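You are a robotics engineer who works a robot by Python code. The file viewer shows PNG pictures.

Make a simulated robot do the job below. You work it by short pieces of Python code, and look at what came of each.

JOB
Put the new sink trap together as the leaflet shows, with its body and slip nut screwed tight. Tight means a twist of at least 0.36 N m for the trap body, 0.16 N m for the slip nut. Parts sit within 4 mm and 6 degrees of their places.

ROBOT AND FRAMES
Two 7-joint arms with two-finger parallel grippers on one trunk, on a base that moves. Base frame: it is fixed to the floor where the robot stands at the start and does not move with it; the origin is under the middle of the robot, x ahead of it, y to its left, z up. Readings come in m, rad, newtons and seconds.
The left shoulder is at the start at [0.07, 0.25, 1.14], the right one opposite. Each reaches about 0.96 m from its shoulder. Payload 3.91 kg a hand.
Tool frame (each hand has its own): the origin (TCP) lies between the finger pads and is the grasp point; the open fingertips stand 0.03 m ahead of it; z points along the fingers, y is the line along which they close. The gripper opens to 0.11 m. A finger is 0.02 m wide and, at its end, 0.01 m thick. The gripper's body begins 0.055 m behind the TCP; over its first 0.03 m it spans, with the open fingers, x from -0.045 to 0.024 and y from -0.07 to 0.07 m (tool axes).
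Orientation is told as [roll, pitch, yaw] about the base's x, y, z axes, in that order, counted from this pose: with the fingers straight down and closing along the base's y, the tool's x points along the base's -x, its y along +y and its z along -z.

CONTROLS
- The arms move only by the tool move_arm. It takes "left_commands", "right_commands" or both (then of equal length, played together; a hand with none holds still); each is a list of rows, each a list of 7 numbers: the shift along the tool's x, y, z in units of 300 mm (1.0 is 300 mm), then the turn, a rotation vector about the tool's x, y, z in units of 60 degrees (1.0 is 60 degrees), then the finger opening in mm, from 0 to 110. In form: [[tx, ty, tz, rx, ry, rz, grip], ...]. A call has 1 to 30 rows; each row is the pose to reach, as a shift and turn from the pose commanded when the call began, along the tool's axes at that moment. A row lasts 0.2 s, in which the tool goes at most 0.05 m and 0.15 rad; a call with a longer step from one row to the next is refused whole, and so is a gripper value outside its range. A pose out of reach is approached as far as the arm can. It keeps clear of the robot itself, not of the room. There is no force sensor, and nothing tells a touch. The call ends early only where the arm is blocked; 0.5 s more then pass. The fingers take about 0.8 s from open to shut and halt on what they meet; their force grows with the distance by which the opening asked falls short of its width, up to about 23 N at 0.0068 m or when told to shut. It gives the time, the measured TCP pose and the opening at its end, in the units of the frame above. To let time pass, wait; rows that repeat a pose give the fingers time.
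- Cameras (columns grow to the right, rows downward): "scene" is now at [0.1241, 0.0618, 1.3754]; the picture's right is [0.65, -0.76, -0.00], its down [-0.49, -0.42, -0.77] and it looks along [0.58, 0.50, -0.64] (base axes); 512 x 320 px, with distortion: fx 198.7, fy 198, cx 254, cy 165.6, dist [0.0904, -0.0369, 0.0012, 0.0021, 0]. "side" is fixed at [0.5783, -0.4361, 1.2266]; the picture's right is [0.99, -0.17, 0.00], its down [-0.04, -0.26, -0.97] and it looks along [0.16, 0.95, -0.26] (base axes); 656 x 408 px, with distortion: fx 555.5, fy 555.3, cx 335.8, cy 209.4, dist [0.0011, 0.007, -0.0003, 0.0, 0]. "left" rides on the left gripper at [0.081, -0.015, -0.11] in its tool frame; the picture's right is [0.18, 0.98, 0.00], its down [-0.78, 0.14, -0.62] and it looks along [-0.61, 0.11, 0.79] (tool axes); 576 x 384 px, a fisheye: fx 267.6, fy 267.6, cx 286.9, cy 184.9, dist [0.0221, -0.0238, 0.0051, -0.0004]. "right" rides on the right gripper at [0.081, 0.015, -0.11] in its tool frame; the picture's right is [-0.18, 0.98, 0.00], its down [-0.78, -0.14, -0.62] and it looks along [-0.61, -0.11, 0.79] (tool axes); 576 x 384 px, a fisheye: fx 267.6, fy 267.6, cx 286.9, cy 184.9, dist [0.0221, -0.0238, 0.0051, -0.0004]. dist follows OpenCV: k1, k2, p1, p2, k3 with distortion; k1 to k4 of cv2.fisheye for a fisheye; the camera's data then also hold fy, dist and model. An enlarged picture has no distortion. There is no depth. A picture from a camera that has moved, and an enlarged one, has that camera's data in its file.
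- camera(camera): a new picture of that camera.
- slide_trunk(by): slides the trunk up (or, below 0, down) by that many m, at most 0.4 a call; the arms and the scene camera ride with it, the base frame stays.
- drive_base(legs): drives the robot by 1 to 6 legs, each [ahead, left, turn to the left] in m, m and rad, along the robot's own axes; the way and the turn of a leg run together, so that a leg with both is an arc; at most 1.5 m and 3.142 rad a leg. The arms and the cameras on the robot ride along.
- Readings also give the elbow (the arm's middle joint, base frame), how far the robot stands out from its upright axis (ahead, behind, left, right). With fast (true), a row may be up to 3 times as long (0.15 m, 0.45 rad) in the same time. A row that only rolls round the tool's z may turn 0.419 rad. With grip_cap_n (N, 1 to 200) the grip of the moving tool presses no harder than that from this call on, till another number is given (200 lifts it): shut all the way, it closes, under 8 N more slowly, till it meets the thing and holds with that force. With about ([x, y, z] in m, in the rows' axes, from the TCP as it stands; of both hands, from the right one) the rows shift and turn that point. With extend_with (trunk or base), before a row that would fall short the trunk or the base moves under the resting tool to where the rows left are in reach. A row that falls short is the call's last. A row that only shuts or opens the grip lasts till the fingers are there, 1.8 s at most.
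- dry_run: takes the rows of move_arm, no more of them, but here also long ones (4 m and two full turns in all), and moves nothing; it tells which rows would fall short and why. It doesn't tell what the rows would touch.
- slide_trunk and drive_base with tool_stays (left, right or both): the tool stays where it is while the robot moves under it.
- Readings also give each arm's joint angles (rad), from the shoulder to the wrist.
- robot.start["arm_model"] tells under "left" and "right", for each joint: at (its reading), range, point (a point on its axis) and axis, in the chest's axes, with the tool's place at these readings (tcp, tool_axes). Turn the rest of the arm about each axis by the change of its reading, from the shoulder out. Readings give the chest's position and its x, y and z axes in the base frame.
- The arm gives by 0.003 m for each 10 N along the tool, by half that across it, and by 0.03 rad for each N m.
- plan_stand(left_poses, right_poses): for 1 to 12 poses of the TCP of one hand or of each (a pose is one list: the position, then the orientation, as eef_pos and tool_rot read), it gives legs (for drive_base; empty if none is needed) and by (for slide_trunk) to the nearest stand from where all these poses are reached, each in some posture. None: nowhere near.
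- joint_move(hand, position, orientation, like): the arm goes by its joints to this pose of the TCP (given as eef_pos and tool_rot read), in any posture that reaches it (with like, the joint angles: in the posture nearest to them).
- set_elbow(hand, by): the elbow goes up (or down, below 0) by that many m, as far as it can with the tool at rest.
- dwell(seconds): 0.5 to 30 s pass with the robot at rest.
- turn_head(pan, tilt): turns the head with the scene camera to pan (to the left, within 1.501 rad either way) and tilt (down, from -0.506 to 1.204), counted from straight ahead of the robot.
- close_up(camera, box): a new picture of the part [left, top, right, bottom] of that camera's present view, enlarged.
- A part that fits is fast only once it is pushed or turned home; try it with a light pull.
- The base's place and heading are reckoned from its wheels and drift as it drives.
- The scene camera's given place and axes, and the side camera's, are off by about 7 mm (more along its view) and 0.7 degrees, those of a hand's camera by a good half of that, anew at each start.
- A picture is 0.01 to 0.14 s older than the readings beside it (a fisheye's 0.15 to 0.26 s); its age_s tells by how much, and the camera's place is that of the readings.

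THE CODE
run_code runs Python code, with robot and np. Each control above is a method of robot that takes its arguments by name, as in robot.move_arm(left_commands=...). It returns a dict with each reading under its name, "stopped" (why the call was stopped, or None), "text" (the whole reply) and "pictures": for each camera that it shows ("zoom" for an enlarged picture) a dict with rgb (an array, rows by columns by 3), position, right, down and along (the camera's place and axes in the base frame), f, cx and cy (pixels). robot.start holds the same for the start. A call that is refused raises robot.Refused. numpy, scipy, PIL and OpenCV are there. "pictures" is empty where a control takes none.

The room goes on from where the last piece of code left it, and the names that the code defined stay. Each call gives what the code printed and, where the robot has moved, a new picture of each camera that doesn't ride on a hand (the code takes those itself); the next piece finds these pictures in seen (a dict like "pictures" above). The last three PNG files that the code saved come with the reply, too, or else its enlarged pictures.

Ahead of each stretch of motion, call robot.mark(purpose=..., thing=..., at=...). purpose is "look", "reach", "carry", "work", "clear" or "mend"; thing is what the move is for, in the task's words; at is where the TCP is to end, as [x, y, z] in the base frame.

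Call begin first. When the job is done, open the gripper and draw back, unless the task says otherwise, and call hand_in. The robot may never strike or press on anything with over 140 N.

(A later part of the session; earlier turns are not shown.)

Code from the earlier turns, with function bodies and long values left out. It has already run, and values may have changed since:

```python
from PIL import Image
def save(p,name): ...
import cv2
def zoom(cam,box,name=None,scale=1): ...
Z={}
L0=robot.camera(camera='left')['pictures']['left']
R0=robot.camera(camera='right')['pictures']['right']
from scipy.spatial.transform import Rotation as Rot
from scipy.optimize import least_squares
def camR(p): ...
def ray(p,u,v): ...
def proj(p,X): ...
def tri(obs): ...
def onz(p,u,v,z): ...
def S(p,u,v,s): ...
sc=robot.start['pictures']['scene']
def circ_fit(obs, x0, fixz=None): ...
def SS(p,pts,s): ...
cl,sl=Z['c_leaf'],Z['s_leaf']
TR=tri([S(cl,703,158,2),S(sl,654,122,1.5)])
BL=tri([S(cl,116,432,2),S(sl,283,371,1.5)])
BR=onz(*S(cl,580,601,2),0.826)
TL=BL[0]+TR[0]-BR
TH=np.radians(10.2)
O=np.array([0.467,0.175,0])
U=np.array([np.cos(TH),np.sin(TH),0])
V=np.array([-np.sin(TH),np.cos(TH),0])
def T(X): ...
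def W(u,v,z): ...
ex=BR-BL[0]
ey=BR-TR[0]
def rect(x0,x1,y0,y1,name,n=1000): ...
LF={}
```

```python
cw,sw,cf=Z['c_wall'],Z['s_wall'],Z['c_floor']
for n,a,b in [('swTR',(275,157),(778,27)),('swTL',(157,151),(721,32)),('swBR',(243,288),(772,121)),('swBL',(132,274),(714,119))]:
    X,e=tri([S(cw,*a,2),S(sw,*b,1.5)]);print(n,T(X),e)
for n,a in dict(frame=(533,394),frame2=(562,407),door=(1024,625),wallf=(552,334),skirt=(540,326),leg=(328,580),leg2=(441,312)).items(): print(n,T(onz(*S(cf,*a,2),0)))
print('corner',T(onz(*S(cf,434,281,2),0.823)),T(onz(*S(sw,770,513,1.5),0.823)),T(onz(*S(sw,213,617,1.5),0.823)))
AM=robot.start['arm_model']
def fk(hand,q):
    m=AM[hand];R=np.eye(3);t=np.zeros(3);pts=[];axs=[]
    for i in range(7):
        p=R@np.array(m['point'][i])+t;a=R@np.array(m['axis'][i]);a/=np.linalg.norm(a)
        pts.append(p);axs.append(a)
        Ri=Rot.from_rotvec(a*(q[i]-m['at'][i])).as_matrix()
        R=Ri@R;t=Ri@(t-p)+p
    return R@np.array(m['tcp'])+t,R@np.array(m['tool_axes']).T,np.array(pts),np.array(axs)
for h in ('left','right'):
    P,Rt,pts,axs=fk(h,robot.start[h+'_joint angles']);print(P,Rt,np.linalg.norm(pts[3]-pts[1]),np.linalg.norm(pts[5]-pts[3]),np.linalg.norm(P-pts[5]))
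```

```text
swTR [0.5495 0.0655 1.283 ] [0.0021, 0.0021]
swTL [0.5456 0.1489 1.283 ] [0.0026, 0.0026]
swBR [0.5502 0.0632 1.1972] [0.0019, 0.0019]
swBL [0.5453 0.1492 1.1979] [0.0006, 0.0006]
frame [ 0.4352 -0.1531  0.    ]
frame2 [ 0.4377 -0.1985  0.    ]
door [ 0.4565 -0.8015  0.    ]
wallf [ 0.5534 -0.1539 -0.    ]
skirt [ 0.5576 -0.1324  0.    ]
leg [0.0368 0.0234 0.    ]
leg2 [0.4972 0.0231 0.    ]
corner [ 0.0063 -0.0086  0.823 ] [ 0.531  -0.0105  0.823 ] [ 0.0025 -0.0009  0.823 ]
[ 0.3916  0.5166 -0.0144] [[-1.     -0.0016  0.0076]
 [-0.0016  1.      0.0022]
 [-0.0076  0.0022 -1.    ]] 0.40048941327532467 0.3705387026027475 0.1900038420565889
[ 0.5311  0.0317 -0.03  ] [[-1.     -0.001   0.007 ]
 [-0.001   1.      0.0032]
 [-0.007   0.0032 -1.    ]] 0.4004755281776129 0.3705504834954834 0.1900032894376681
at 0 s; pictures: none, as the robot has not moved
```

```python
robot.mark(purpose='look',thing='room for the base in front of the table',at=[0.3,0.0,0.0])
r=robot.turn_head(pan=0.0,tilt=1.0);print(r['text'])
p=robot.camera(camera='scene')['pictures']['scene'];sc1=p
Image.fromarray(p['rgb']).resize((1024,640),Image.BICUBIC).save('a.png')
print({k:v for k,v in p.items() if k!='rgb'})
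print('table2 leg',T(onz(*S(sw,183,598,1.5),0)),'table2 corner',T(onz(*S(sw,174,281,1.5),0.823)))
```

```text
clock: 1.5
left_eef_pos: [0.3988, 0.5198, 1.1201]
left_tool_rot: [-0.004, 0.001, -0.001]
left_grip_width: 0.1101
left_joint angles: [0.091, 1.578, 0.393, 1.984, 1.785, -2.005, 0.463]
left_elbow: [0.0867, 0.6491, 1.1521]
right_eef_pos: [0.5383, 0.0348, 1.1057]
right_tool_rot: [-0.001, 0.003, -0.001]
right_grip_width: 0.1101
right_joint angles: [1.62, 0.187, -1.218, 1.597, -1.511, 1.93, -1.712]
right_elbow: [0.4647, -0.3088, 1.1663]
trunk travel left (down, up): [-0.575, 0.365]
robot x, y, heading: [0.0011, 0.0002, 0.006]
stands out: [0.583, 0.29, 0.721, 0.376]
chest position: [0.0041, 0.0027, 1.1393]
chest axes: [[1.0, 0.0, -0.0033], [0.0, 1.0, -0.0019], [0.0033, 0.0019, 1.0]]
head pan, tilt: [-0.002, 1.002]
{'position': array([0.1284, 0.0025, 1.35  ]), 'right': array([-0.0012, -1.    ,  0.0019]), 'down': array([-0.8442,  0.    , -0.5361]), 'along': array([ 0.5361, -0.0023, -0.8442]), 'f': 198.7, 'cx': 254.0, 'cy': 165.6, 'fy': 198.0, 'dist': array([ 0.0904, -0.0369,  0.0012,  0.0021,  0.    ]), 'model': 'radial', 'age_s': 0.033}
table2 leg [-0.0616  1.3719  0.    ] table2 corner [-0.0112  1.3081  0.823 ]
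at 1 s; pictures: scene, side, a.png
```

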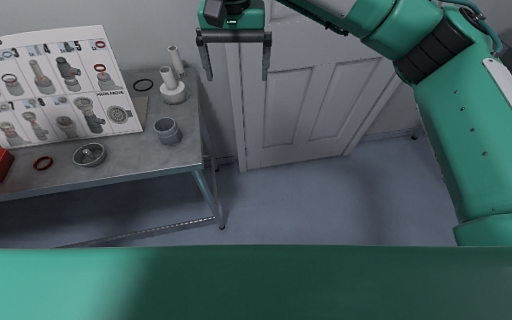

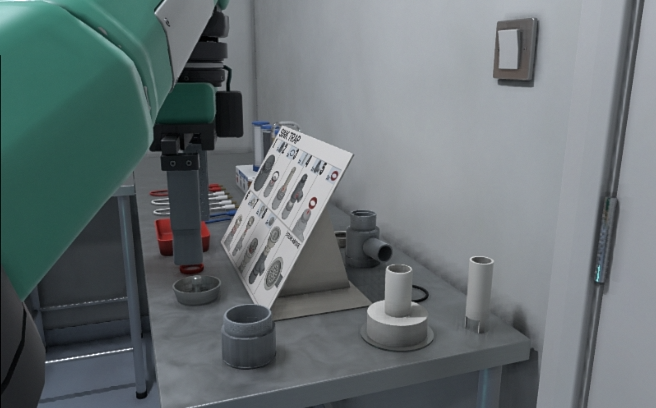

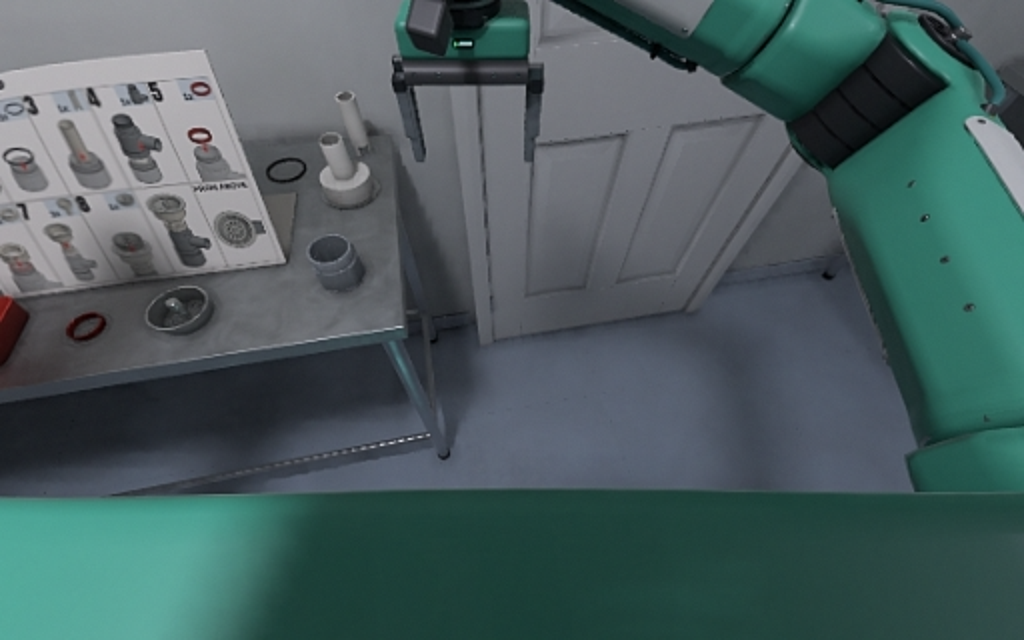

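```python
RE=robot.start
def toolR(rpy): return Rot.from_euler('xyz',rpy).as_matrix()@np.diag([-1.,1,-1])
def draw(p,polys,name,s=2,col=(255,255,0),base=None):
    im=np.array(Image.fromarray(p['rgb']).resize((int(p['rgb'].shape[1]*s),int(p['rgb'].shape[0]*s)),Image.BICUBIC)) if base is None else base
    for P in polys:
        uv=(proj(p,P)+.5)*s-.5
        if np.abs(uv).max()>1e4: continue
        cv2.polylines(im,[np.round(uv*16).astype(np.int32)],False,col,1,cv2.LINE_AA,4)
    if name: Image.fromarray(im).save(name)
    return im
p=zoom('side',[130,20,270,280]);Z['s_hand']=p
P=np.array([0.5383,0.0348,1.1057]);Rt=toolR([-0.001,0.003,-0.001])
polys=[]
for z in (0.03,0,-0.055,-0.085,-0.11,-0.135): polys.append([P+Rt@np.array([x,0,z]) for x in (-0.045,0.024)])
for x in (-0.045,0,0.024): polys.append([P+Rt@np.array([x,0,z]) for z in (0.03,-0.135)])
draw(p,polys,'a.png',2)
Z['c_hand']=zoom('scene',[185,0,290,90],'b.png',2)
Z['s_nut']=zoom('side',[325,205,400,275],'c.png',1.5)
```

```text
at 1 s; pictures: a.png, b.png, c.png
```

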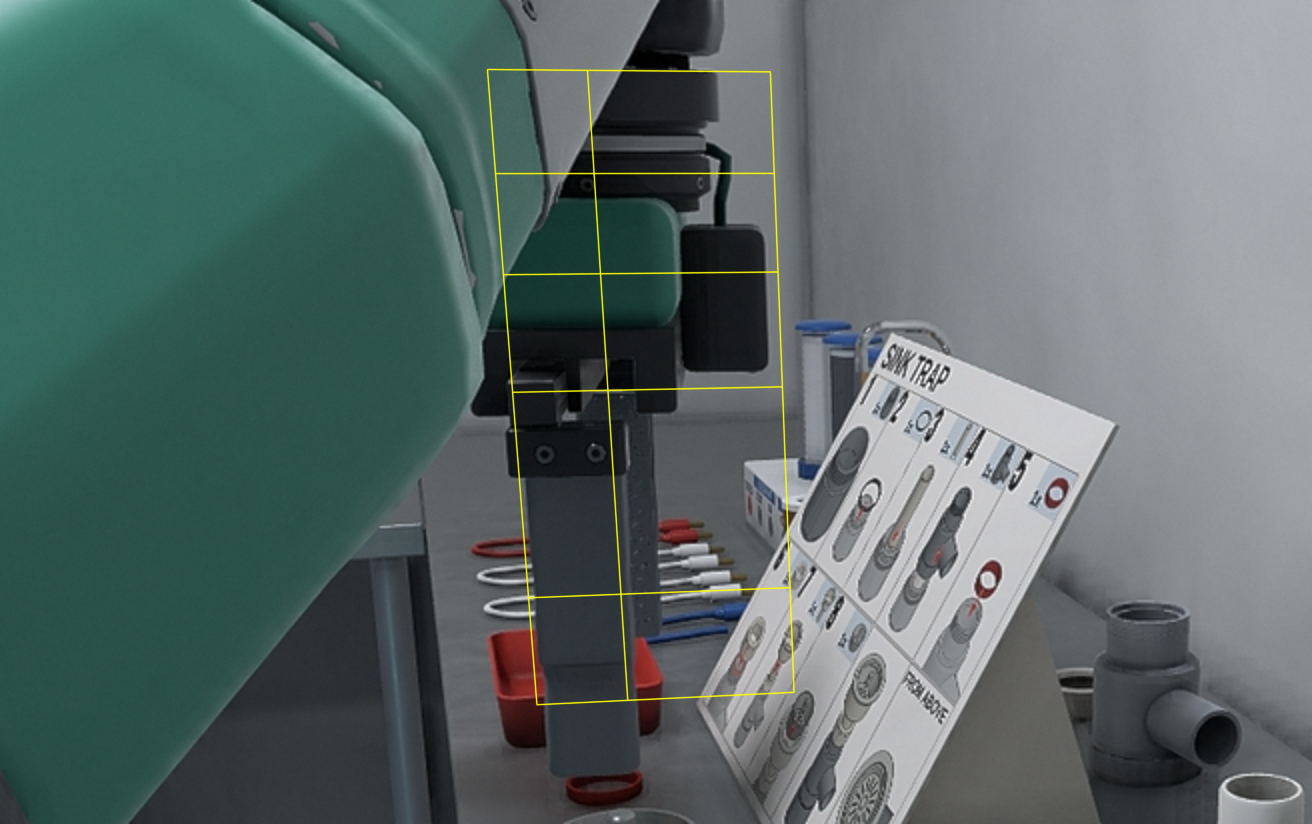

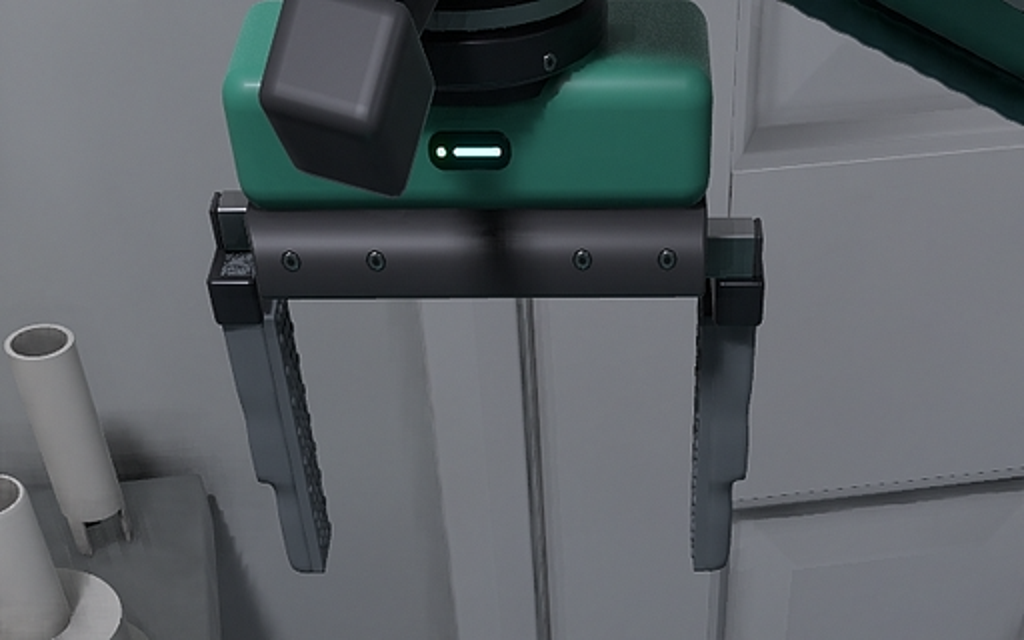

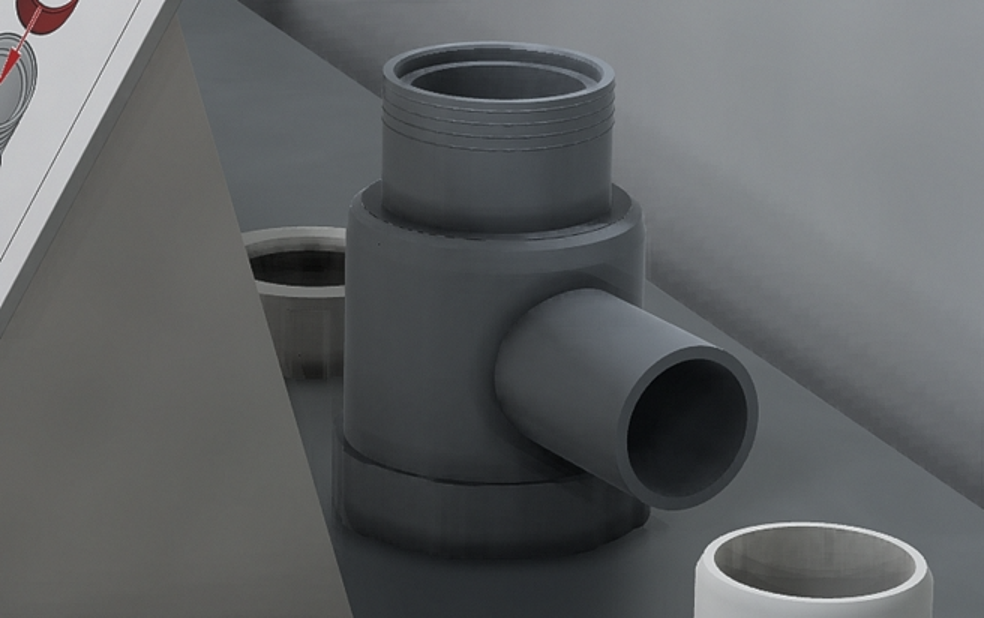

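```python
def circle(c,r,ax=(0,0,1),n=73):
    ax=np.array(ax,float);ax/=np.linalg.norm(ax)
    a=np.cross(ax,[0,1,0.01]) if abs(ax[1])<0.9 else np.cross(ax,[1,0,0]);a/=np.linalg.norm(a);b=np.cross(ax,a)
    th=np.linspace(0,2*np.pi,n)[:,None];return np.array(c)+r*(np.cos(th)*a+np.sin(th)*b)
p=Z['s_nut'];ZT=0.822
def zat(p,u,v,s,xy,off=0):
    o,d=ray(*S(p,u,v,s));h=np.linalg.norm(d[:2]);D=np.linalg.norm(np.array(xy)-o[:2])-off;return o[2]+d[2]/h*D
fb=onz(*S(p,490,560,1.5),ZT);dirn=(fb-p['position'])[:2];dirn/=np.linalg.norm(dirn)
dist=np.linalg.norm(fb+np.r_[dirn*0.037,0.04]-p['position']);mm=dist/p['f']/1.5*1000;print('mm/px',mm)
print('ring',(651-334)*mm,'barrel',(646-345)*mm,'neck',(612-382)*mm*0.985,'outlet',(510-346)*mm*0.94,'seat',(598-399)*mm*.985,'bore',(586-412)*mm*.985)
bxy=fb[:2]+dirn*0.037;print(bxy,T(np.r_[bxy,0]))
print('top',zat(p,499,72,1.5,bxy)-ZT,'barrel top',zat(p,499,238,1.5,bxy,0.029)-ZT,'ring top',zat(p,490,483,1.5,bxy,0.036)-ZT,'threadbot',zat(p,499,151,1.5,bxy,0.0265)-ZT)
o,d=ray(*S(p,688,428,1.5))
for t in np.arange(1.02,1.14,0.01):
    X=o+d*t;print(round(t,2),np.linalg.norm(X[:2]-bxy).round(4),(X[2]-ZT).round(4),np.degrees(np.arctan2(*(X[:2]-bxy)[::-1])).round(1))
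```

```text
mm/px 0.23440953913169163
ring 74.30782390474624 barrel 70.55727127863918 neck 53.105481090284734 outlet 36.13657455254158 seat 45.94778581289854 bore 40.17545091178063
[0.8155 0.6257] [0.4228 0.3819 0.    ]
top 0.1055013054952465 barrel top 0.07454492575679517 ring top 0.018299854053944853 threadbot 0.09430509074067916
1.02 0.1335 0.0646 -84.9
1.03 0.1247 0.0613 -83.4
1.04 0.116 0.058 -81.7
1.05 0.1074 0.0546 -79.7
1.06 0.0989 0.0513 -77.4
1.07 0.0907 0.048 -74.6
1.08 0.0827 0.0446 -71.3
1.09 0.075 0.0413 -67.3
1.1 0.0678 0.038 -62.4
1.11 0.0612 0.0346 -56.4
1.12 0.0554 0.0313 -49.1
1.13 0.0507 0.028 -40.3
at 1 s; pictures: none, as the robot has not moved
```

```python
def Rz(a): return Rot.from_euler('z',a).as_matrix()
def chest(stand):
    x,y,h,tr=stand;R=Rz(h);return np.array([x,y,1.1393+tr])+R@np.array([0.003,0.0025,0]),R
def standT(u,v,phi,tr): X=W(u,v,0);return (X[0],X[1],np.radians(phi)+TH,tr)
def fkw(hand,q,ch):
    P,Rt,pts,axs=fk(hand,q);c,R=ch;return c+R@P,R@Rt,c+pts@R.T,axs@R.T
def limits(hand,m=0.03): a=np.array(AM[hand]['range']);return a[:,0]+m,a[:,1]-m
def ik(hand,ch,P,Rt,q0,elbow=None,w=0.02,wq=0.002):
    lo,hi=limits(hand);q0=np.clip(q0,lo+1e-4,hi-1e-4)
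    def res(q):
        p,r,pts,_=fkw(hand,q,ch)
        e=[p-P,0.3*Rot.from_matrix(r@Rt.T).as_rotvec(),wq*(q-q0)]
        if elbow is not None: e.append(w*(pts[3]-elbow))
        return np.concatenate(e)
    r=least_squares(res,q0,bounds=(lo,hi),max_nfev=60)
    return r.x,np.linalg.norm(r.fun[:6])
LEAF=np.array([TL+a*ex+b*ey for a in np.linspace(0,1,30) for b in np.linspace(0,1,12)])
def segd(X,a,b):
    t=np.clip((X-a)@(b-a)/((b-a)@(b-a)),0,1);return np.linalg.norm(X-a-t[:,None]*(b-a),axis=1).min()
def topR(yaw_deg,tilt_deg=0,tilt_az=0):
    # yaw relative to table; tilt: fingers lean toward azimuth tilt_az (table frame)
    az=np.radians(tilt_az)+TH;axis=np.array([np.sin(az),-np.cos(az),0])
    return Rot.from_rotvec(axis*np.radians(tilt_deg)).as_matrix()@toolR([0,0,np.radians(yaw_deg)+TH])
qL=np.array(robot.start['left_joint angles']);qR=np.array(robot.start['right_joint angles'])
import time;t0=time.time()
for (u,v,phi) in [(-0.32,0.25,0),(-0.33,0.35,-30),(-0.33,0.42,-45),(-0.40,0.42,-45),(-0.38,0.45,-60),(-0.32,0.5,-75)]:
  for tr in (0.2,0.33):
    ch=chest(standT(u,v,phi,tr));out=[]
    for nm,P in [('nut',W(.423,.508,.858)),('body',W(.423,.382,.905)),('ring',W(.434,.209,.853))]:
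        q,e=ik('left',ch,P,topR(-90),[1.8,0.9,-1.5,1.2,1.5,-0.6,0],elbow=P+[0,0,1.0])
        p,r,pts,_=fkw('left',q,ch)
        out.append(f"{nm} e={e:.3f} d={segd(LEAF,pts[3],pts[5]):.3f}")
        if nm=='nut': qq=q
    print(u,v,phi,tr,out,qq.round(2))
print(time.time()-t0)
```

```text
-0.32 0.25 0 0.2 ['nut e=0.000 d=0.041', 'body e=0.000 d=0.075', 'ring e=0.026 d=0.007'] [ 1.44  0.21 -2.54  0.73  2.35 -0.87 -1.29]
-0.32 0.25 0 0.33 ['nut e=0.021 d=0.024', 'body e=0.008 d=0.060', 'ring e=0.077 d=0.016'] [ 1.01  0.06 -1.64  0.11  1.61 -0.97 -1.51]
-0.33 0.35 -30 0.2 ['nut e=0.000 d=0.073', 'body e=0.000 d=0.097', 'ring e=0.000 d=0.062'] [ 1.59  0.87 -2.54  1.29  1.96 -0.68 -0.82]
-0.33 0.35 -30 0.33 ['nut e=0.000 d=0.077', 'body e=0.000 d=0.099', 'ring e=0.016 d=0.034'] [ 1.26  0.67 -2.54  0.92  2.31 -0.55 -1.09]
-0.33 0.42 -45 0.2 ['nut e=0.000 d=0.083', 'body e=0.000 d=0.103', 'ring e=0.000 d=0.077'] [ 1.63  1.17 -2.54  1.45  1.77 -0.68 -0.62]
-0.33 0.42 -45 0.33 ['nut e=0.000 d=0.089', 'body e=0.000 d=0.104', 'ring e=0.001 d=0.056'] [ 1.26  0.91 -2.54  1.11  2.19 -0.44 -0.89]
-0.4 0.42 -45 0.2 ['nut e=0.000 d=0.067', 'body e=0.000 d=0.092', 'ring e=0.001 d=0.041'] [ 1.56  1.06 -2.54  1.16  2.1  -0.71 -0.92]
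-0.4 0.42 -45 0.33 ['nut e=0.000 d=0.068', 'body e=0.000 d=0.093', 'ring e=0.040 d=0.028'] [ 1.15  0.82 -2.49  0.74  2.56 -0.61 -1.25]
-0.38 0.45 -60 0.2 ['nut e=0.000 d=0.074', 'body e=0.000 d=0.098', 'ring e=0.000 d=0.072'] [ 1.63  1.47 -2.54  1.36  1.84 -0.7  -0.77]
-0.38 0.45 -60 0.33 ['nut e=0.000 d=0.083', 'body e=0.000 d=0.102', 'ring e=0.001 d=0.047'] [ 1.08  1.15 -2.42  1.    2.49 -0.45 -1.17]
-0.32 0.5 -75 0.2 ['nut e=0.000 d=0.097', 'body e=0.000 d=0.108', 'ring e=0.000 d=0.096'] [ 0.28  1.74 -1.5   1.6   1.95 -0.38 -0.65]
-0.32 0.5 -75 0.33 ['nut e=0.000 d=0.100', 'body e=0.000 d=0.108', 'ring e=0.000 d=0.089'] [ 0.73  1.41 -2.13  1.28  2.34 -0.24 -0.96]
5.898505687713623
at 1 s; pictures: none, as the robot has not moved
```

```python
from scipy.spatial.transform import Slerp
ST={}
def upd(r,show=True):
    for k,v in r.items():
        if k not in('pictures','text'): ST[k]=v
    if r.get('stopped'): print('STOPPED:',r['stopped'])
    if show:
        for h in('left','right'):
            print(h,np.array(ST[h+'_eef_pos']),'T',T(ST[h+'_eef_pos']),np.array(ST[h+'_tool_rot']),'g',ST[h+'_grip_width'],'q',np.array(ST[h+'_joint angles']).round(2),'elbT',T(ST[h+'_elbow']).round(3))
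    return r
upd(r)
def meas(h): return np.array(ST[h+'_eef_pos'],float),toolR(ST[h+'_tool_rot'])
CMD={h:[*meas(h),110.] for h in('left','right')}
def sync(h): CMD[h][0],CMD[h][1]=meas(h)
def rv(Ra,Rb): return Rot.from_matrix(Ra.T@Rb).as_rotvec()
def gen(h,wps,v=0.04,w=0.13,blend=0.04,acc=3,start=None):
    # wps: list of (P,R,grip); None keeps the last. Rounded corners, eased ends.
    P0,R0_,g0=start or CMD[h];Ps=[P0];Rs=[R0_];gs=[g0]
    for P,R,g in wps:
        Ps.append(Ps[-1] if P is None else np.array(P,float));Rs.append(Rs[-1] if R is None else R);gs.append(gs[-1] if g is None else g)
    Ps=np.array(Ps);L=[max(np.linalg.norm(Ps[i+1]-Ps[i])/v,np.linalg.norm(rv(Rs[i],Rs[i+1]))/w,1e-3) for i in range(len(Ps)-1)]
    s=np.r_[0,np.cumsum(L)];sl=Slerp(s,Rot.from_matrix(Rs));tot=s[-1]
    n=max(1,int(np.ceil(tot+min(acc,tot))));a=min(acc,n/2)
    t=np.arange(1,n+1);vm=tot/(n-a)
    ss=np.where(t<a,vm*t**2/(2*a),np.where(t>n-a,tot-vm*(n-t)**2/(2*a),vm*(t-a/2)));ss=np.clip(ss,0,tot)
    out=[]
    for x in ss:
        b=min(blend/v,x,tot-x);xs=np.clip(x+np.linspace(-b,b,21),0,tot)
        P=np.array([np.interp(xs,s,Ps[:,k]).mean() for k in range(3)])
        out.append((P,sl(xs).mean().as_matrix(),float(np.interp(x,s,gs))))
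    return out
def rows(h,poses):
    P0,R0_,_=CMD[h]
    return [[*(R0_.T@(P-P0)/0.3),*(rv(R0_,R)/np.radians(60)),float(g)] for P,R,g in poses]
LOG=[]
def play(left=None,right=None,show=True,**kw):
    d={h:list(p) for h,p in(('left',left),('right',right)) if p}
    n=max(len(p) for p in d.values())
    for p in d.values(): p+= [p[-1]]*(n-len(p))
    i=0
    while i<n:
        j=min(n,i+30)
        # keep each call's turn under 170 degrees
        while any(np.linalg.norm(rv(CMD[h][1],p[k][1]))>2.95 for h,p in d.items() for k in range(i,j)): j-=1
        r=robot.move_arm(**{h+'_commands':[[float(x) for x in row] for row in rows(h,p[i:j])] for h,p in d.items()},**kw)
        upd(r,False);LOG.append(r['text'])
        for h,p in d.items(): CMD[h]=[np.array(p[j-1][0]),p[j-1][1],p[j-1][2]]
        extra=[l for l in r['text'].split('\n') if not any(l.startswith(k) for k in ST)]
        if extra: print('NOTE',extra)
        if r.get('stopped'): break
        i=j
    if show:
        upd(r)
        for h in d: print(h,'meas-cmd mm',((meas(h)[0]-CMD[h][0])*1000).round(1),'rot(tool)',rv(CMD[h][1],meas(h)[1]).round(4))
    return r
def cam(c,name=None,s=2):
    p=robot.camera(camera=c)['pictures'][c]
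    if name: Image.fromarray(p['rgb']).resize((int(p['rgb'].shape[1]*s),int(p['rgb'].shape[0]*s)),Image.BICUBIC).save(name)
    return p
path=gen('left',[([0.42,0.50,1.10],toolR([0,0,np.radians(-45)]),None)])
print(len(path),robot.dry_run(left_commands=[[float(x) for x in q] for q in rows('left',path)])['text'])
robot.mark(purpose='reach',thing='O-ring',at=list(W(.434,.209,.853)))
play(left=path)
L1=cam('left','a.png')
```

```text
Traceback (most recent call last):
  File "code15", line 12, in <module>
    upd(r)
    ~~~^^^
  File "code15", line 5, in upd
    for k,v in r.items():
               ^^^^^^^
AttributeError: 'numpy.ndarray' object has no attribute 'items'. Did you mean: 'item'?
at 1 s; pictures: none, as the robot has not moved
```

```python
upd(robot.start)
def meas(h): return np.array(ST[h+'_eef_pos'],float),toolR(ST[h+'_tool_rot'])
CMD={h:[*meas(h),110.] for h in('left','right')}
def sync(h): CMD[h][0],CMD[h][1]=meas(h)
def rv(Ra,Rb): return Rot.from_matrix(Ra.T@Rb).as_rotvec()
def gen(h,wps,v=0.04,w=0.13,blend=0.04,acc=3,start=None):
    P0,R0_,g0=start or CMD[h];Ps=[P0];Rs=[R0_];gs=[g0]
    for P,R,g in wps:
        Ps.append(Ps[-1] if P is None else np.array(P,float));Rs.append(Rs[-1] if R is None else R);gs.append(gs[-1] if g is None else g)
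    Ps=np.array(Ps);L=[max(np.linalg.norm(Ps[i+1]-Ps[i])/v,np.linalg.norm(rv(Rs[i],Rs[i+1]))/w,1e-3) for i in range(len(Ps)-1)]
    s=np.r_[0,np.cumsum(L)];sl=Slerp(s,Rot.from_matrix(Rs));tot=s[-1]
    n=max(1,int(np.ceil(tot+min(acc,tot))));a=min(acc,n/2,n-tot)
    t=np.arange(1,n+1);vm=tot/(n-a)
    ss=np.where(t<a,vm*t**2/(2*a),np.where(t>n-a,tot-vm*(n-t)**2/(2*a),vm*(t-a/2)));ss=np.clip(ss,0,tot)
    out=[]
    for x in ss:
        b=min(blend/v,x,tot-x);xs=np.clip(x+np.linspace(-b,b,21),0,tot)
        P=np.array([np.interp(xs,s,Ps[:,k]).mean() for k in range(3)])
        out.append((P,sl(xs).mean().as_matrix(),float(np.interp(x,s,gs))))
    return out
def rows(h,poses):
    P0,R0_,_=CMD[h]
    return [[float(x) for x in (*(R0_.T@(P-P0)/0.3),*(rv(R0_,R)/np.radians(60)),g)] for P,R,g in poses]
LOG=[]
def play(left=None,right=None,show=True,**kw):
    d={h:list(p) for h,p in(('left',left),('right',right)) if p}
    n=max(len(p) for p in d.values())
    for p in d.values(): p+= [p[-1]]*(n-len(p))
    i=0
    while i<n:
        j=min(n,i+30)
        while any(np.linalg.norm(rv(CMD[h][1],p[k][1]))>2.95 for h,p in d.items() for k in range(i,j)): j-=1
        r=robot.move_arm(**{h+'_commands':rows(h,p[i:j]) for h,p in d.items()},**kw)
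        upd(r,False);LOG.append(r['text'])
        for h,p in d.items(): CMD[h]=[np.array(p[j-1][0]),p[j-1][1],p[j-1][2]]
        extra=[l for l in r['text'].split('\n') if not any(l.startswith(k) for k in ST)]
        if extra: print('NOTE',extra)
        if r.get('stopped'): break
        i=j
    if show:
        upd(r)
        for h in d: print(h,'meas-cmd mm',((meas(h)[0]-CMD[h][0])*1000).round(1),'rot(tool)',rv(CMD[h][1],meas(h)[1]).round(4))
    return r
def cam(c,name=None,s=2):
    p=robot.camera(camera=c)['pictures'][c]
    if name: Image.fromarray(p['rgb']).resize((int(p['rgb'].shape[1]*s),int(p['rgb'].shape[0]*s)),Image.BICUBIC).save(name)
    return p
path=gen('left',[([0.42,0.50,1.10],toolR([0,0,np.radians(-45)]),None)])
print(len(path),robot.dry_run(left_commands=rows('left',path))['text'])
robot.mark(purpose='reach',thing='O-ring',at=[float(x) for x in W(.434,.209,.853)])
play(left=path)
L1=cam('left','a.png')
```

```text
left [0.3989 0.52   1.1202] T [-0.0059  0.3516  1.1202] [-0.004  0.001 -0.001] g 0.1101 q [ 0.09  1.58  0.39  1.98  1.78 -2.    0.46] elbT [-0.29   0.534  1.152]
right [0.5387 0.0349 1.1055] T [ 0.0458 -0.1506  1.1055] [-0.001  0.003 -0.001] g 0.1101 q [ 1.62  0.19 -1.22  1.6  -1.51  1.93 -1.71] elbT [-0.088 -0.476  1.166]
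10 every row is in reach
left [0.4215 0.4997 1.0999] T [0.0127 0.3276 1.0999] [ 0.002  0.    -0.785] g 0.1101 q [-0.02  1.7   0.35  2.    1.83 -1.81 -0.3 ] elbT [-0.286  0.531  1.2  ]
right [0.5387 0.0348 1.1056] T [ 0.0457 -0.1507  1.1056] [-0.001  0.003 -0.001] g 0.1101 q [ 1.62  0.19 -1.22  1.6  -1.51  1.93 -1.71] elbT [-0.088 -0.476  1.166]
left meas-cmd mm [ 1.5 -0.3 -0.1] rot(tool) [-0.002   0.     -0.0004]
at 4 s; pictures: scene, side, a.png
```

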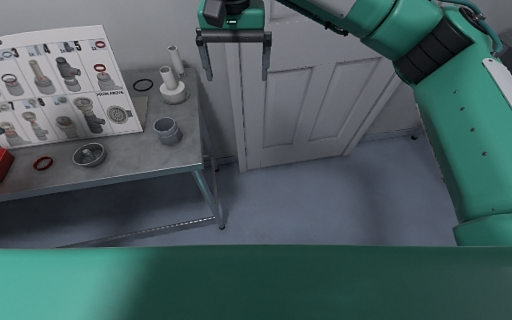

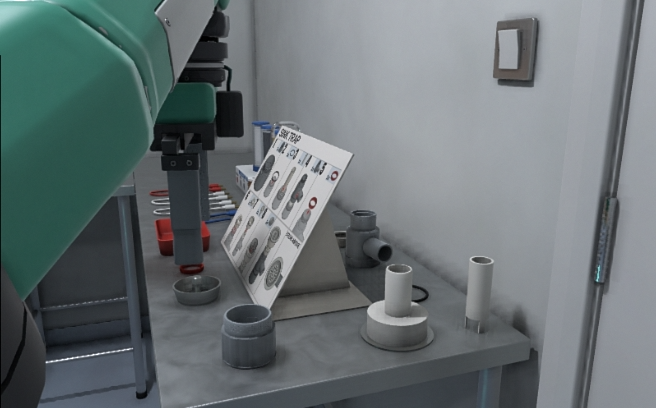

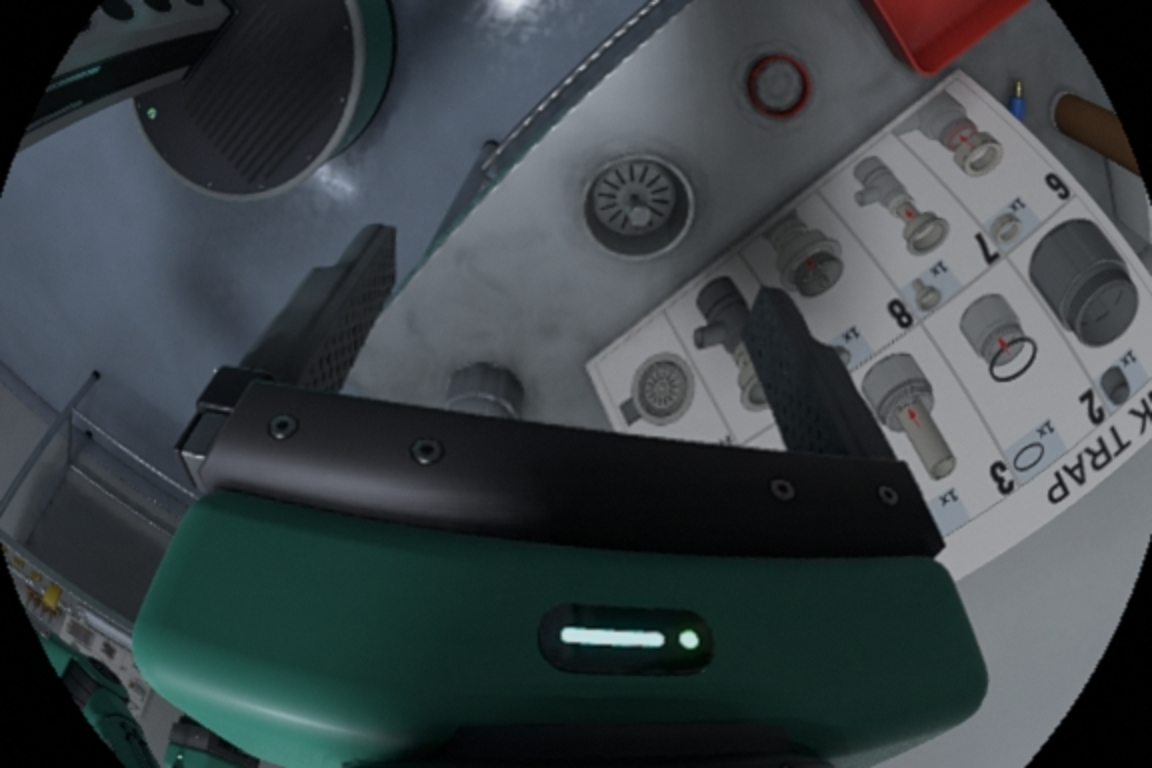

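```python
draw(L1,[circle([0,0,z],0.28) for z in (0.05,0.2,0.3)]+[[W(0.037,v,z) for v in np.linspace(0.02,0.8,30)] for z in (0.15,0.2)],'a.png')
def sideR(az_deg,tilt_deg=0,up=True):
    az=np.radians(az_deg)+TH;t=np.radians(tilt_deg)
    z=np.array([np.cos(az)*np.cos(t),np.sin(az)*np.cos(t),-np.sin(t)])
    y=np.array([np.sin(az),-np.cos(az),0]);x=np.cross(y,z)
    if (x[2]>0)!=up: x,y=-x,-y
    return np.c_[x,y,z]
for (u,v,phi) in [(-0.31,0.25,-30),(-0.31,0.30,-40),(-0.31,0.30,-50),(-0.31,0.36,-50)]:
  for tr in (0.15,0.22,0.28):
    ch=chest(standT(u,v,phi,tr));out=[]
    for nm,P,R in [('nut',W(.423,.508,.858),topR(-90)),('body',W(.423,.382,.905),topR(-90)),('ring',W(.434,.209,.853),topR(-90)),('tube',W(.482,.058,.925),topR(-10,20,-10))]:
        q,e=ik('left',ch,P,R,[1.8,0.9,-1.5,1.2,1.5,-0.6,0],elbow=P+[0,0,1.0])
        p,r_,pts,_=fkw('left',q,ch)
        out.append(f"{nm} e={e:.3f} d={segd(LEAF,pts[3],pts[5]):.3f}")
        if nm=='ring': qq=q
    q,e=ik('right',ch,W(.106,.086,.857),sideR(0,12),[0.5,0.3,0,1.2,0,0,0]);out.append(f'hold e={e:.3f}')
    q2,e=ik('right',ch,W(.354,.08,.88),sideR(50,4),[0.8,0.3,0,1.2,0,0,0]);out.append(f'drain e={e:.3f}')
    print(u,v,phi,tr,out,qq.round(2),q.round(2))
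```

```text
-0.31 0.25 -30 0.15 ['nut e=0.000 d=0.061', 'body e=0.000 d=0.093', 'ring e=0.000 d=0.078', 'tube e=0.000 d=0.108', 'hold e=0.000', 'drain e=0.000'] [ 1.66  0.52 -2.54  1.24  2.07 -0.76 -0.58] [ 0.18  0.36 -1.2   1.84 -0.95 -0.71 -1.82]
-0.31 0.25 -30 0.22 ['nut e=0.000 d=0.073', 'body e=0.000 d=0.098', 'ring e=0.000 d=0.080', 'tube e=0.000 d=0.112', 'hold e=0.000', 'drain e=0.000'] [ 1.5   0.45 -2.54  1.09  2.13 -0.7  -0.65] [ 0.07  0.29 -1.1   1.64 -1.22 -0.55 -1.62]
-0.31 0.25 -30 0.28 ['nut e=0.000 d=0.078', 'body e=0.000 d=0.101', 'ring e=0.000 d=0.077', 'tube e=0.000 d=0.113', 'hold e=0.000', 'drain e=0.030'] [ 1.36  0.39 -2.54  0.91  2.22 -0.66 -0.75] [ 0.07  0.24 -1.11  1.44 -1.51 -0.53 -1.31]
-0.31 0.3 -40 0.15 ['nut e=0.000 d=0.063', 'body e=0.000 d=0.096', 'ring e=0.000 d=0.087', 'tube e=0.000 d=0.112', 'hold e=0.000', 'drain e=0.001'] [ 1.68  0.69 -2.54  1.33  1.98 -0.75 -0.46] [ 0.35  0.35 -1.33  1.77 -0.85 -0.62 -1.78]
-0.31 0.3 -40 0.22 ['nut e=0.000 d=0.079', 'body e=0.000 d=0.102', 'ring e=0.000 d=0.088', 'tube e=0.000 d=0.116', 'hold e=0.000', 'drain e=0.034'] [ 1.52  0.62 -2.54  1.18  2.05 -0.66 -0.52] [ 0.21  0.28 -1.2   1.57 -1.15 -0.43 -1.61]
-0.31 0.3 -40 0.28 ['nut e=0.000 d=0.086', 'body e=0.000 d=0.104', 'ring e=0.000 d=0.086', 'tube e=0.000 d=0.118', 'hold e=0.000', 'drain e=0.065'] [ 1.38  0.54 -2.54  1.02  2.16 -0.61 -0.62] [ 0.19  0.22 -1.19  1.37 -1.54 -0.4  -1.22]
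-0.31 0.3 -50 0.15 ['nut e=0.000 d=0.090', 'body e=0.000 d=0.086', 'ring e=0.000 d=0.092', 'tube e=0.000 d=0.117', 'hold e=0.000', 'drain e=0.040'] [ 1.72  0.99 -2.54  1.47  1.81 -0.75 -0.36] [ 0.48  0.24 -1.49  1.68 -0.8  -0.57 -1.76]
-0.31 0.3 -50 0.22 ['nut e=0.000 d=0.079', 'body e=0.000 d=0.101', 'ring e=0.000 d=0.095', 'tube e=0.000 d=0.124', 'hold e=0.000', 'drain e=0.070'] [ 1.55  0.89 -2.54  1.33  1.89 -0.63 -0.42] [ 0.31  0.18 -1.33  1.48 -1.12 -0.38 -1.6 ]
-0.31 0.3 -50 0.28 ['nut e=0.000 d=0.089', 'body e=0.000 d=0.105', 'ring e=0.000 d=0.095', 'tube e=0.000 d=0.127', 'hold e=0.000', 'drain e=0.099'] [ 1.4   0.8  -2.54  1.18  2.03 -0.54 -0.52] [ 0.28  0.13 -1.33  1.27 -1.58 -0.35 -1.15]
-0.31 0.36 -50 0.15 ['nut e=0.000 d=0.066', 'body e=0.000 d=0.097', 'ring e=0.000 d=0.093', 'tube e=0.000 d=0.113', 'hold e=0.000', 'drain e=0.047'] [ 1.69  0.84 -2.54  1.37  1.92 -0.75 -0.36] [ 0.54  0.32 -1.46  1.67 -0.78 -0.49 -1.69]
-0.31 0.36 -50 0.22 ['nut e=0.000 d=0.084', 'body e=0.000 d=0.104', 'ring e=0.000 d=0.094', 'tube e=0.000 d=0.118', 'hold e=0.000', 'drain e=0.077'] [ 1.53  0.76 -2.54  1.23  2.01 -0.65 -0.43] [ 0.35  0.24 -1.28  1.46 -1.14 -0.29 -1.52]
-0.31 0.36 -50 0.28 ['nut e=0.000 d=0.092', 'body e=0.000 d=0.106', 'ring e=0.000 d=0.092', 'tube e=0.000 d=0.120', 'hold e=0.000', 'drain e=0.106'] [ 1.38  0.67 -2.54  1.07  2.14 -0.58 -0.54] [ 0.37  0.19 -1.35  1.25 -1.64 -0.33 -0.98]
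at 4 s; pictures: a.png
```

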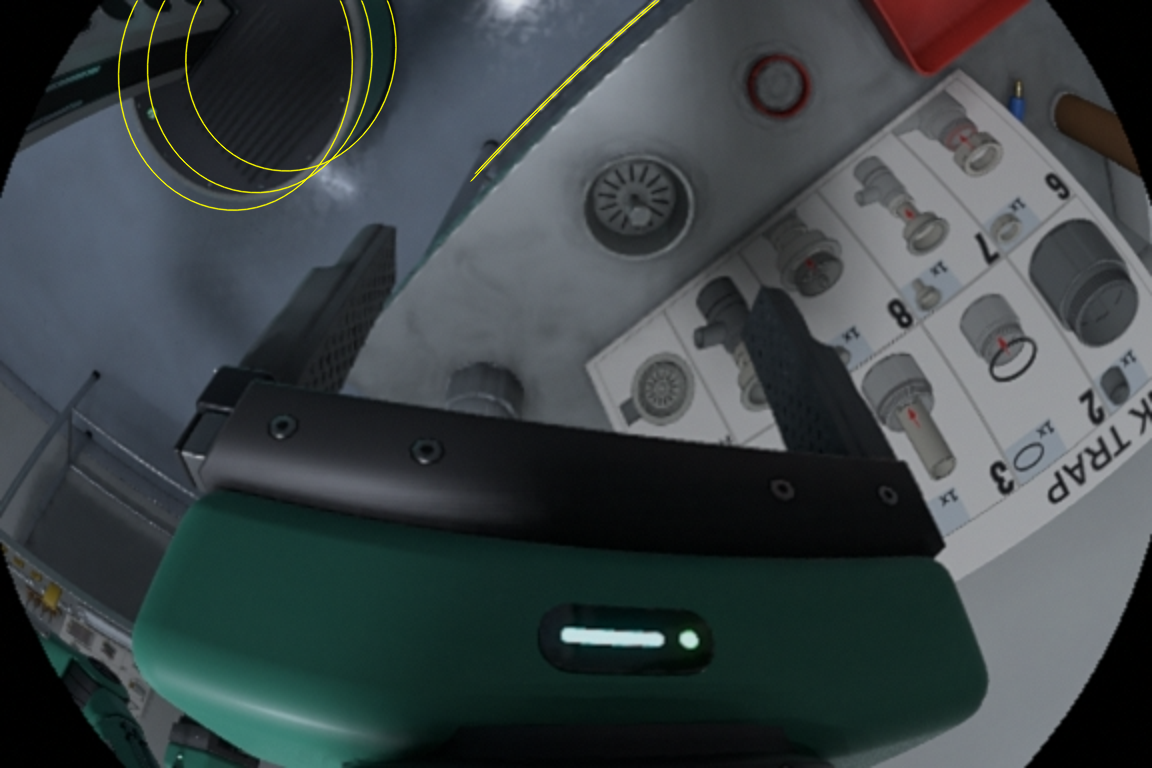

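```python
robot.mark(purpose='reach',thing='O-ring',at=[float(x) for x in W(.434,.209,.853)])
upd(robot.turn_head(pan=0.42,tilt=0.72),False)
r=upd(robot.slide_trunk(by=0.26));print(r['text'])
for h in CMD: sync(h)
sc2=cam('scene','a.png');L2=cam('left','b.png');R2=cam('right','c.png')
```

```text
left [0.4206 0.4995 1.3582] T [0.0118 0.3276 1.3582] [ 0.001  0.002 -0.784] g 0.1101 q [-0.03  1.7   0.37  2.    1.83 -1.82 -0.3 ] elbT [-0.286  0.531  1.452]
right [0.5394 0.037  1.3633] T [ 0.0468 -0.1486  1.3633] [-0.001  0.003 -0.001] g 0.1101 q [ 1.62  0.18 -1.22  1.6  -1.51  1.94 -1.71] elbT [-0.087 -0.47   1.422]
clock: 8.9
left_eef_pos: [0.4206, 0.4995, 1.3582]
left_tool_rot: [0.001, 0.002, -0.784]
left_grip_width: 0.1101
left_joint angles: [-0.033, 1.695, 0.374, 1.997, 1.827, -1.822, -0.302]
left_elbow: [0.0914, 0.6472, 1.4515]
right_eef_pos: [0.5394, 0.037, 1.3633]
right_tool_rot: [-0.001, 0.003, -0.001]
right_grip_width: 0.1101
right_joint angles: [1.62, 0.185, -1.215, 1.595, -1.511, 1.936, -1.712]
right_elbow: [0.4648, -0.3034, 1.4225]
trunk travel left (down, up): [-0.835, 0.105]
robot x, y, heading: [0.0011, 0.0002, 0.006]
stands out: [0.584, 0.29, 0.724, 0.375]
chest position: [0.0034, 0.0025, 1.398]
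chest axes: [[1.0, 0.0, -0.0035], [0.0, 1.0, -0.0019], [0.0035, 0.0019, 1.0]]
head pan, tilt: [0.421, 0.721]
at 9 s; pictures: scene, side, a.png, b.png, c.png
```

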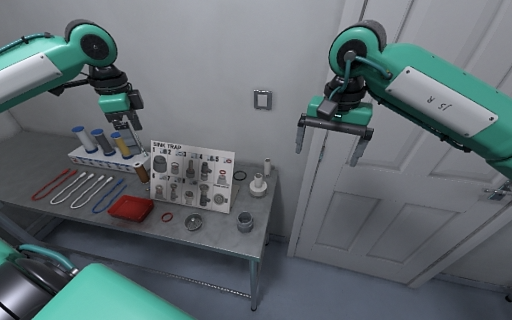

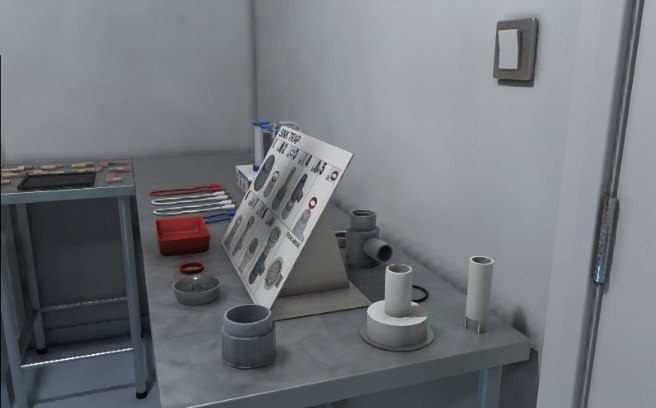

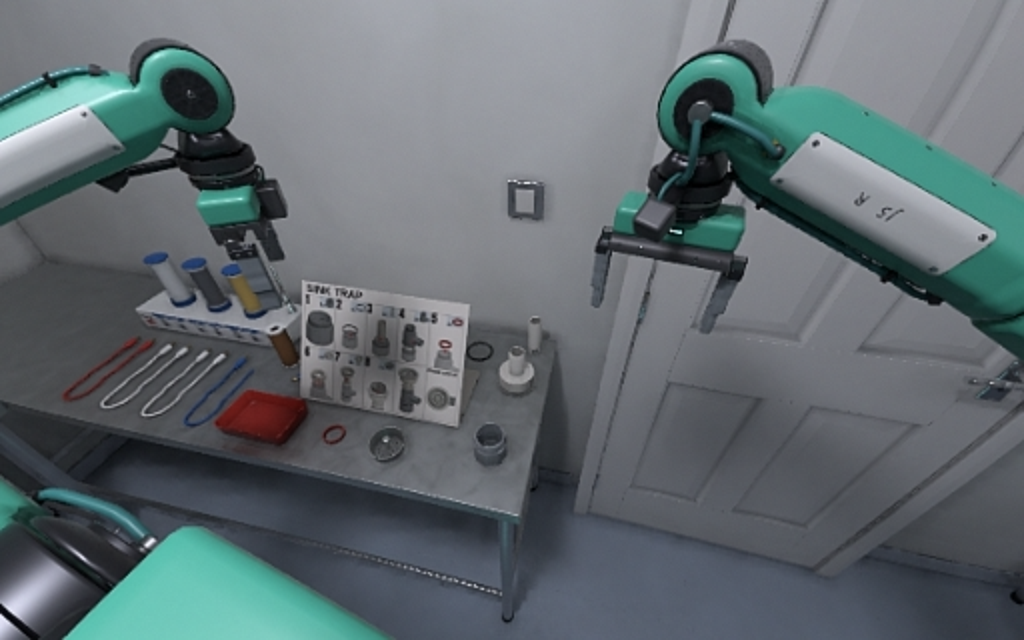

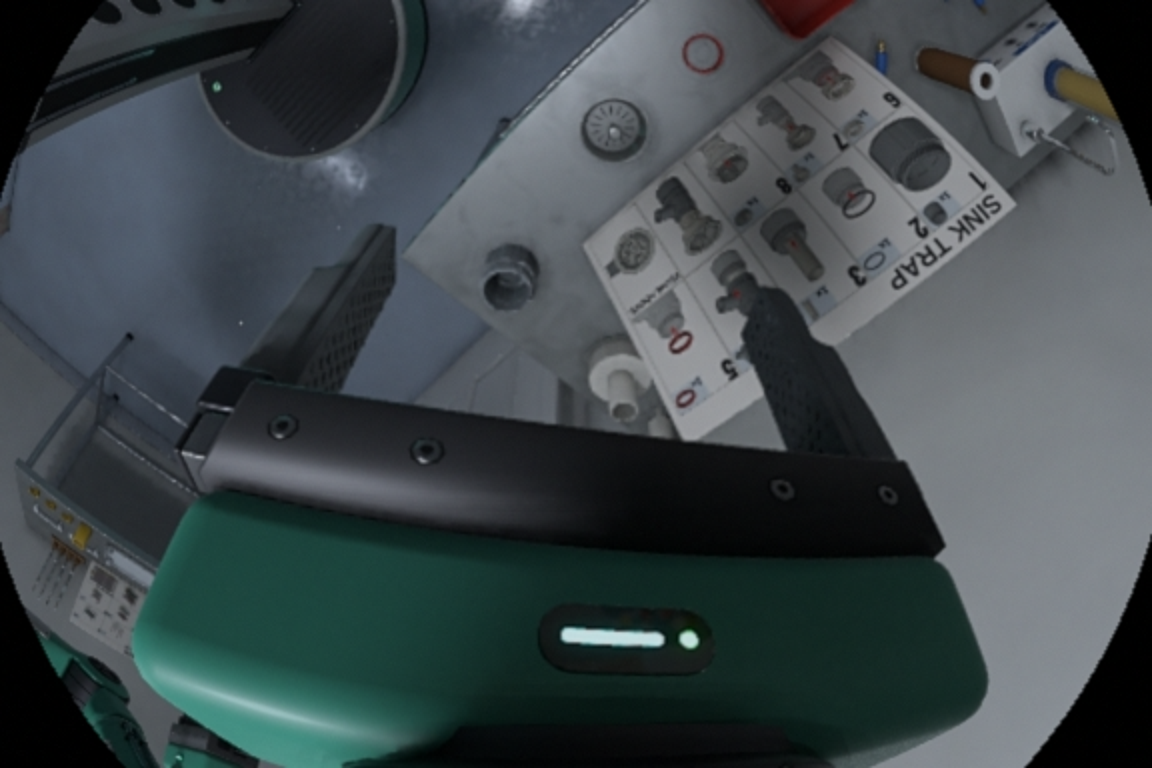

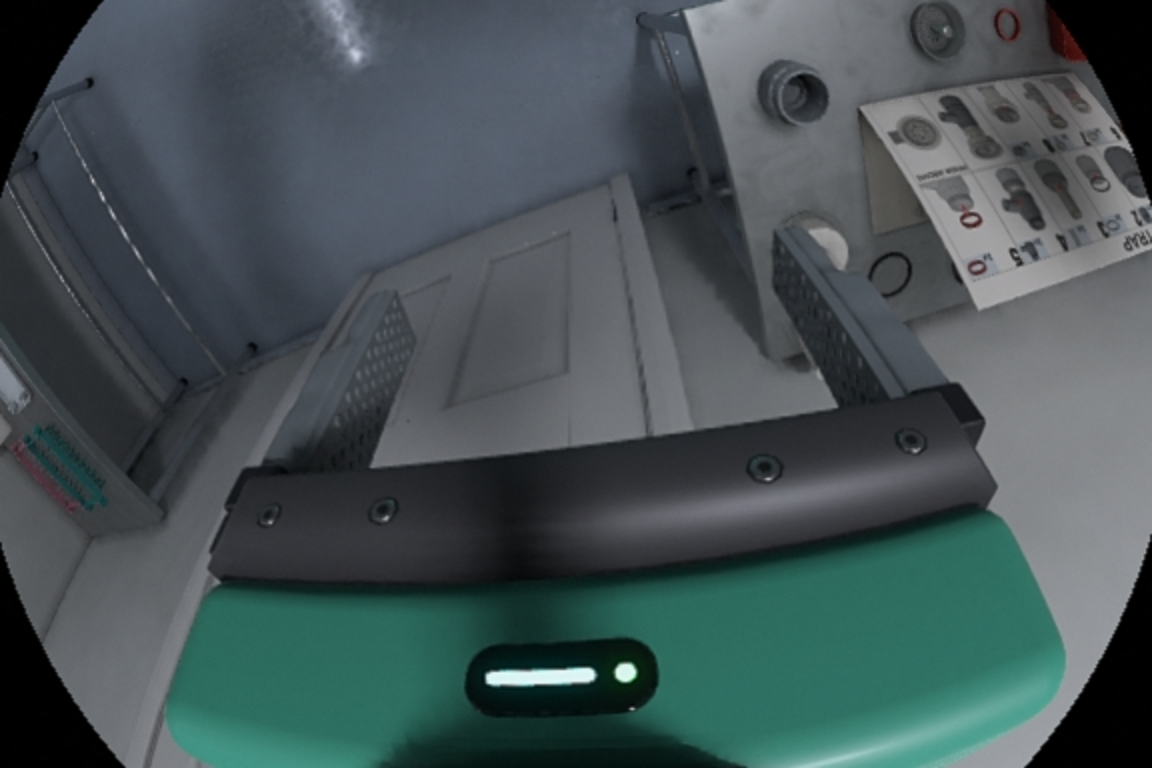

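```python
def curch(): return np.array(ST['chest position'],float),np.array(ST['chest axes'],float).T
polys=[]
for h in('left','right'):
    p_,r_,pts,axs=fkw(h,ST[h+'_joint angles'],curch());print(h,p_-meas(h)[0])
    a,b=pts[3],pts[5];d=(b-a)/np.linalg.norm(b-a)
    n=np.cross(d,(a+b)/2-sc2['position']);n/=np.linalg.norm(n)
    for k in(-0.06,0,0.06): polys.append([a+(b-a)*t+n*k for t in np.linspace(0,1,10)])
    polys.append(circle(b,0.05,b-sc2['position']))
draw(sc2,polys,'a.png',2.5)
Z['r2_cup']=zoom('right',[365,15,430,75],'b.png',1.5)
Z['l2_pan1']=zoom('left',[430,80,520,135],'c.png',1.5)
print('faucet base',tri([S(L2,1030,130,2),S(sc2,285,306,2)]),T(tri([S(L2,1030,130,2),S(sc2,285,306,2)])[0]))
print('cartridge',T(tri([S(L2,985,78,2),S(sc2,276,328,2)])[0]))
```

```text
left [-0.0049 -0.002   0.004 ]
right [-0.0055 -0.0031  0.0039]
faucet base (array([0.7226, 1.0107, 0.9083]), [0.0008, 0.0008]) [0.3996 0.7773 0.9083]
cartridge [0.2964 0.7313 0.9153]
at 9 s; pictures: a.png, b.png, c.png
```

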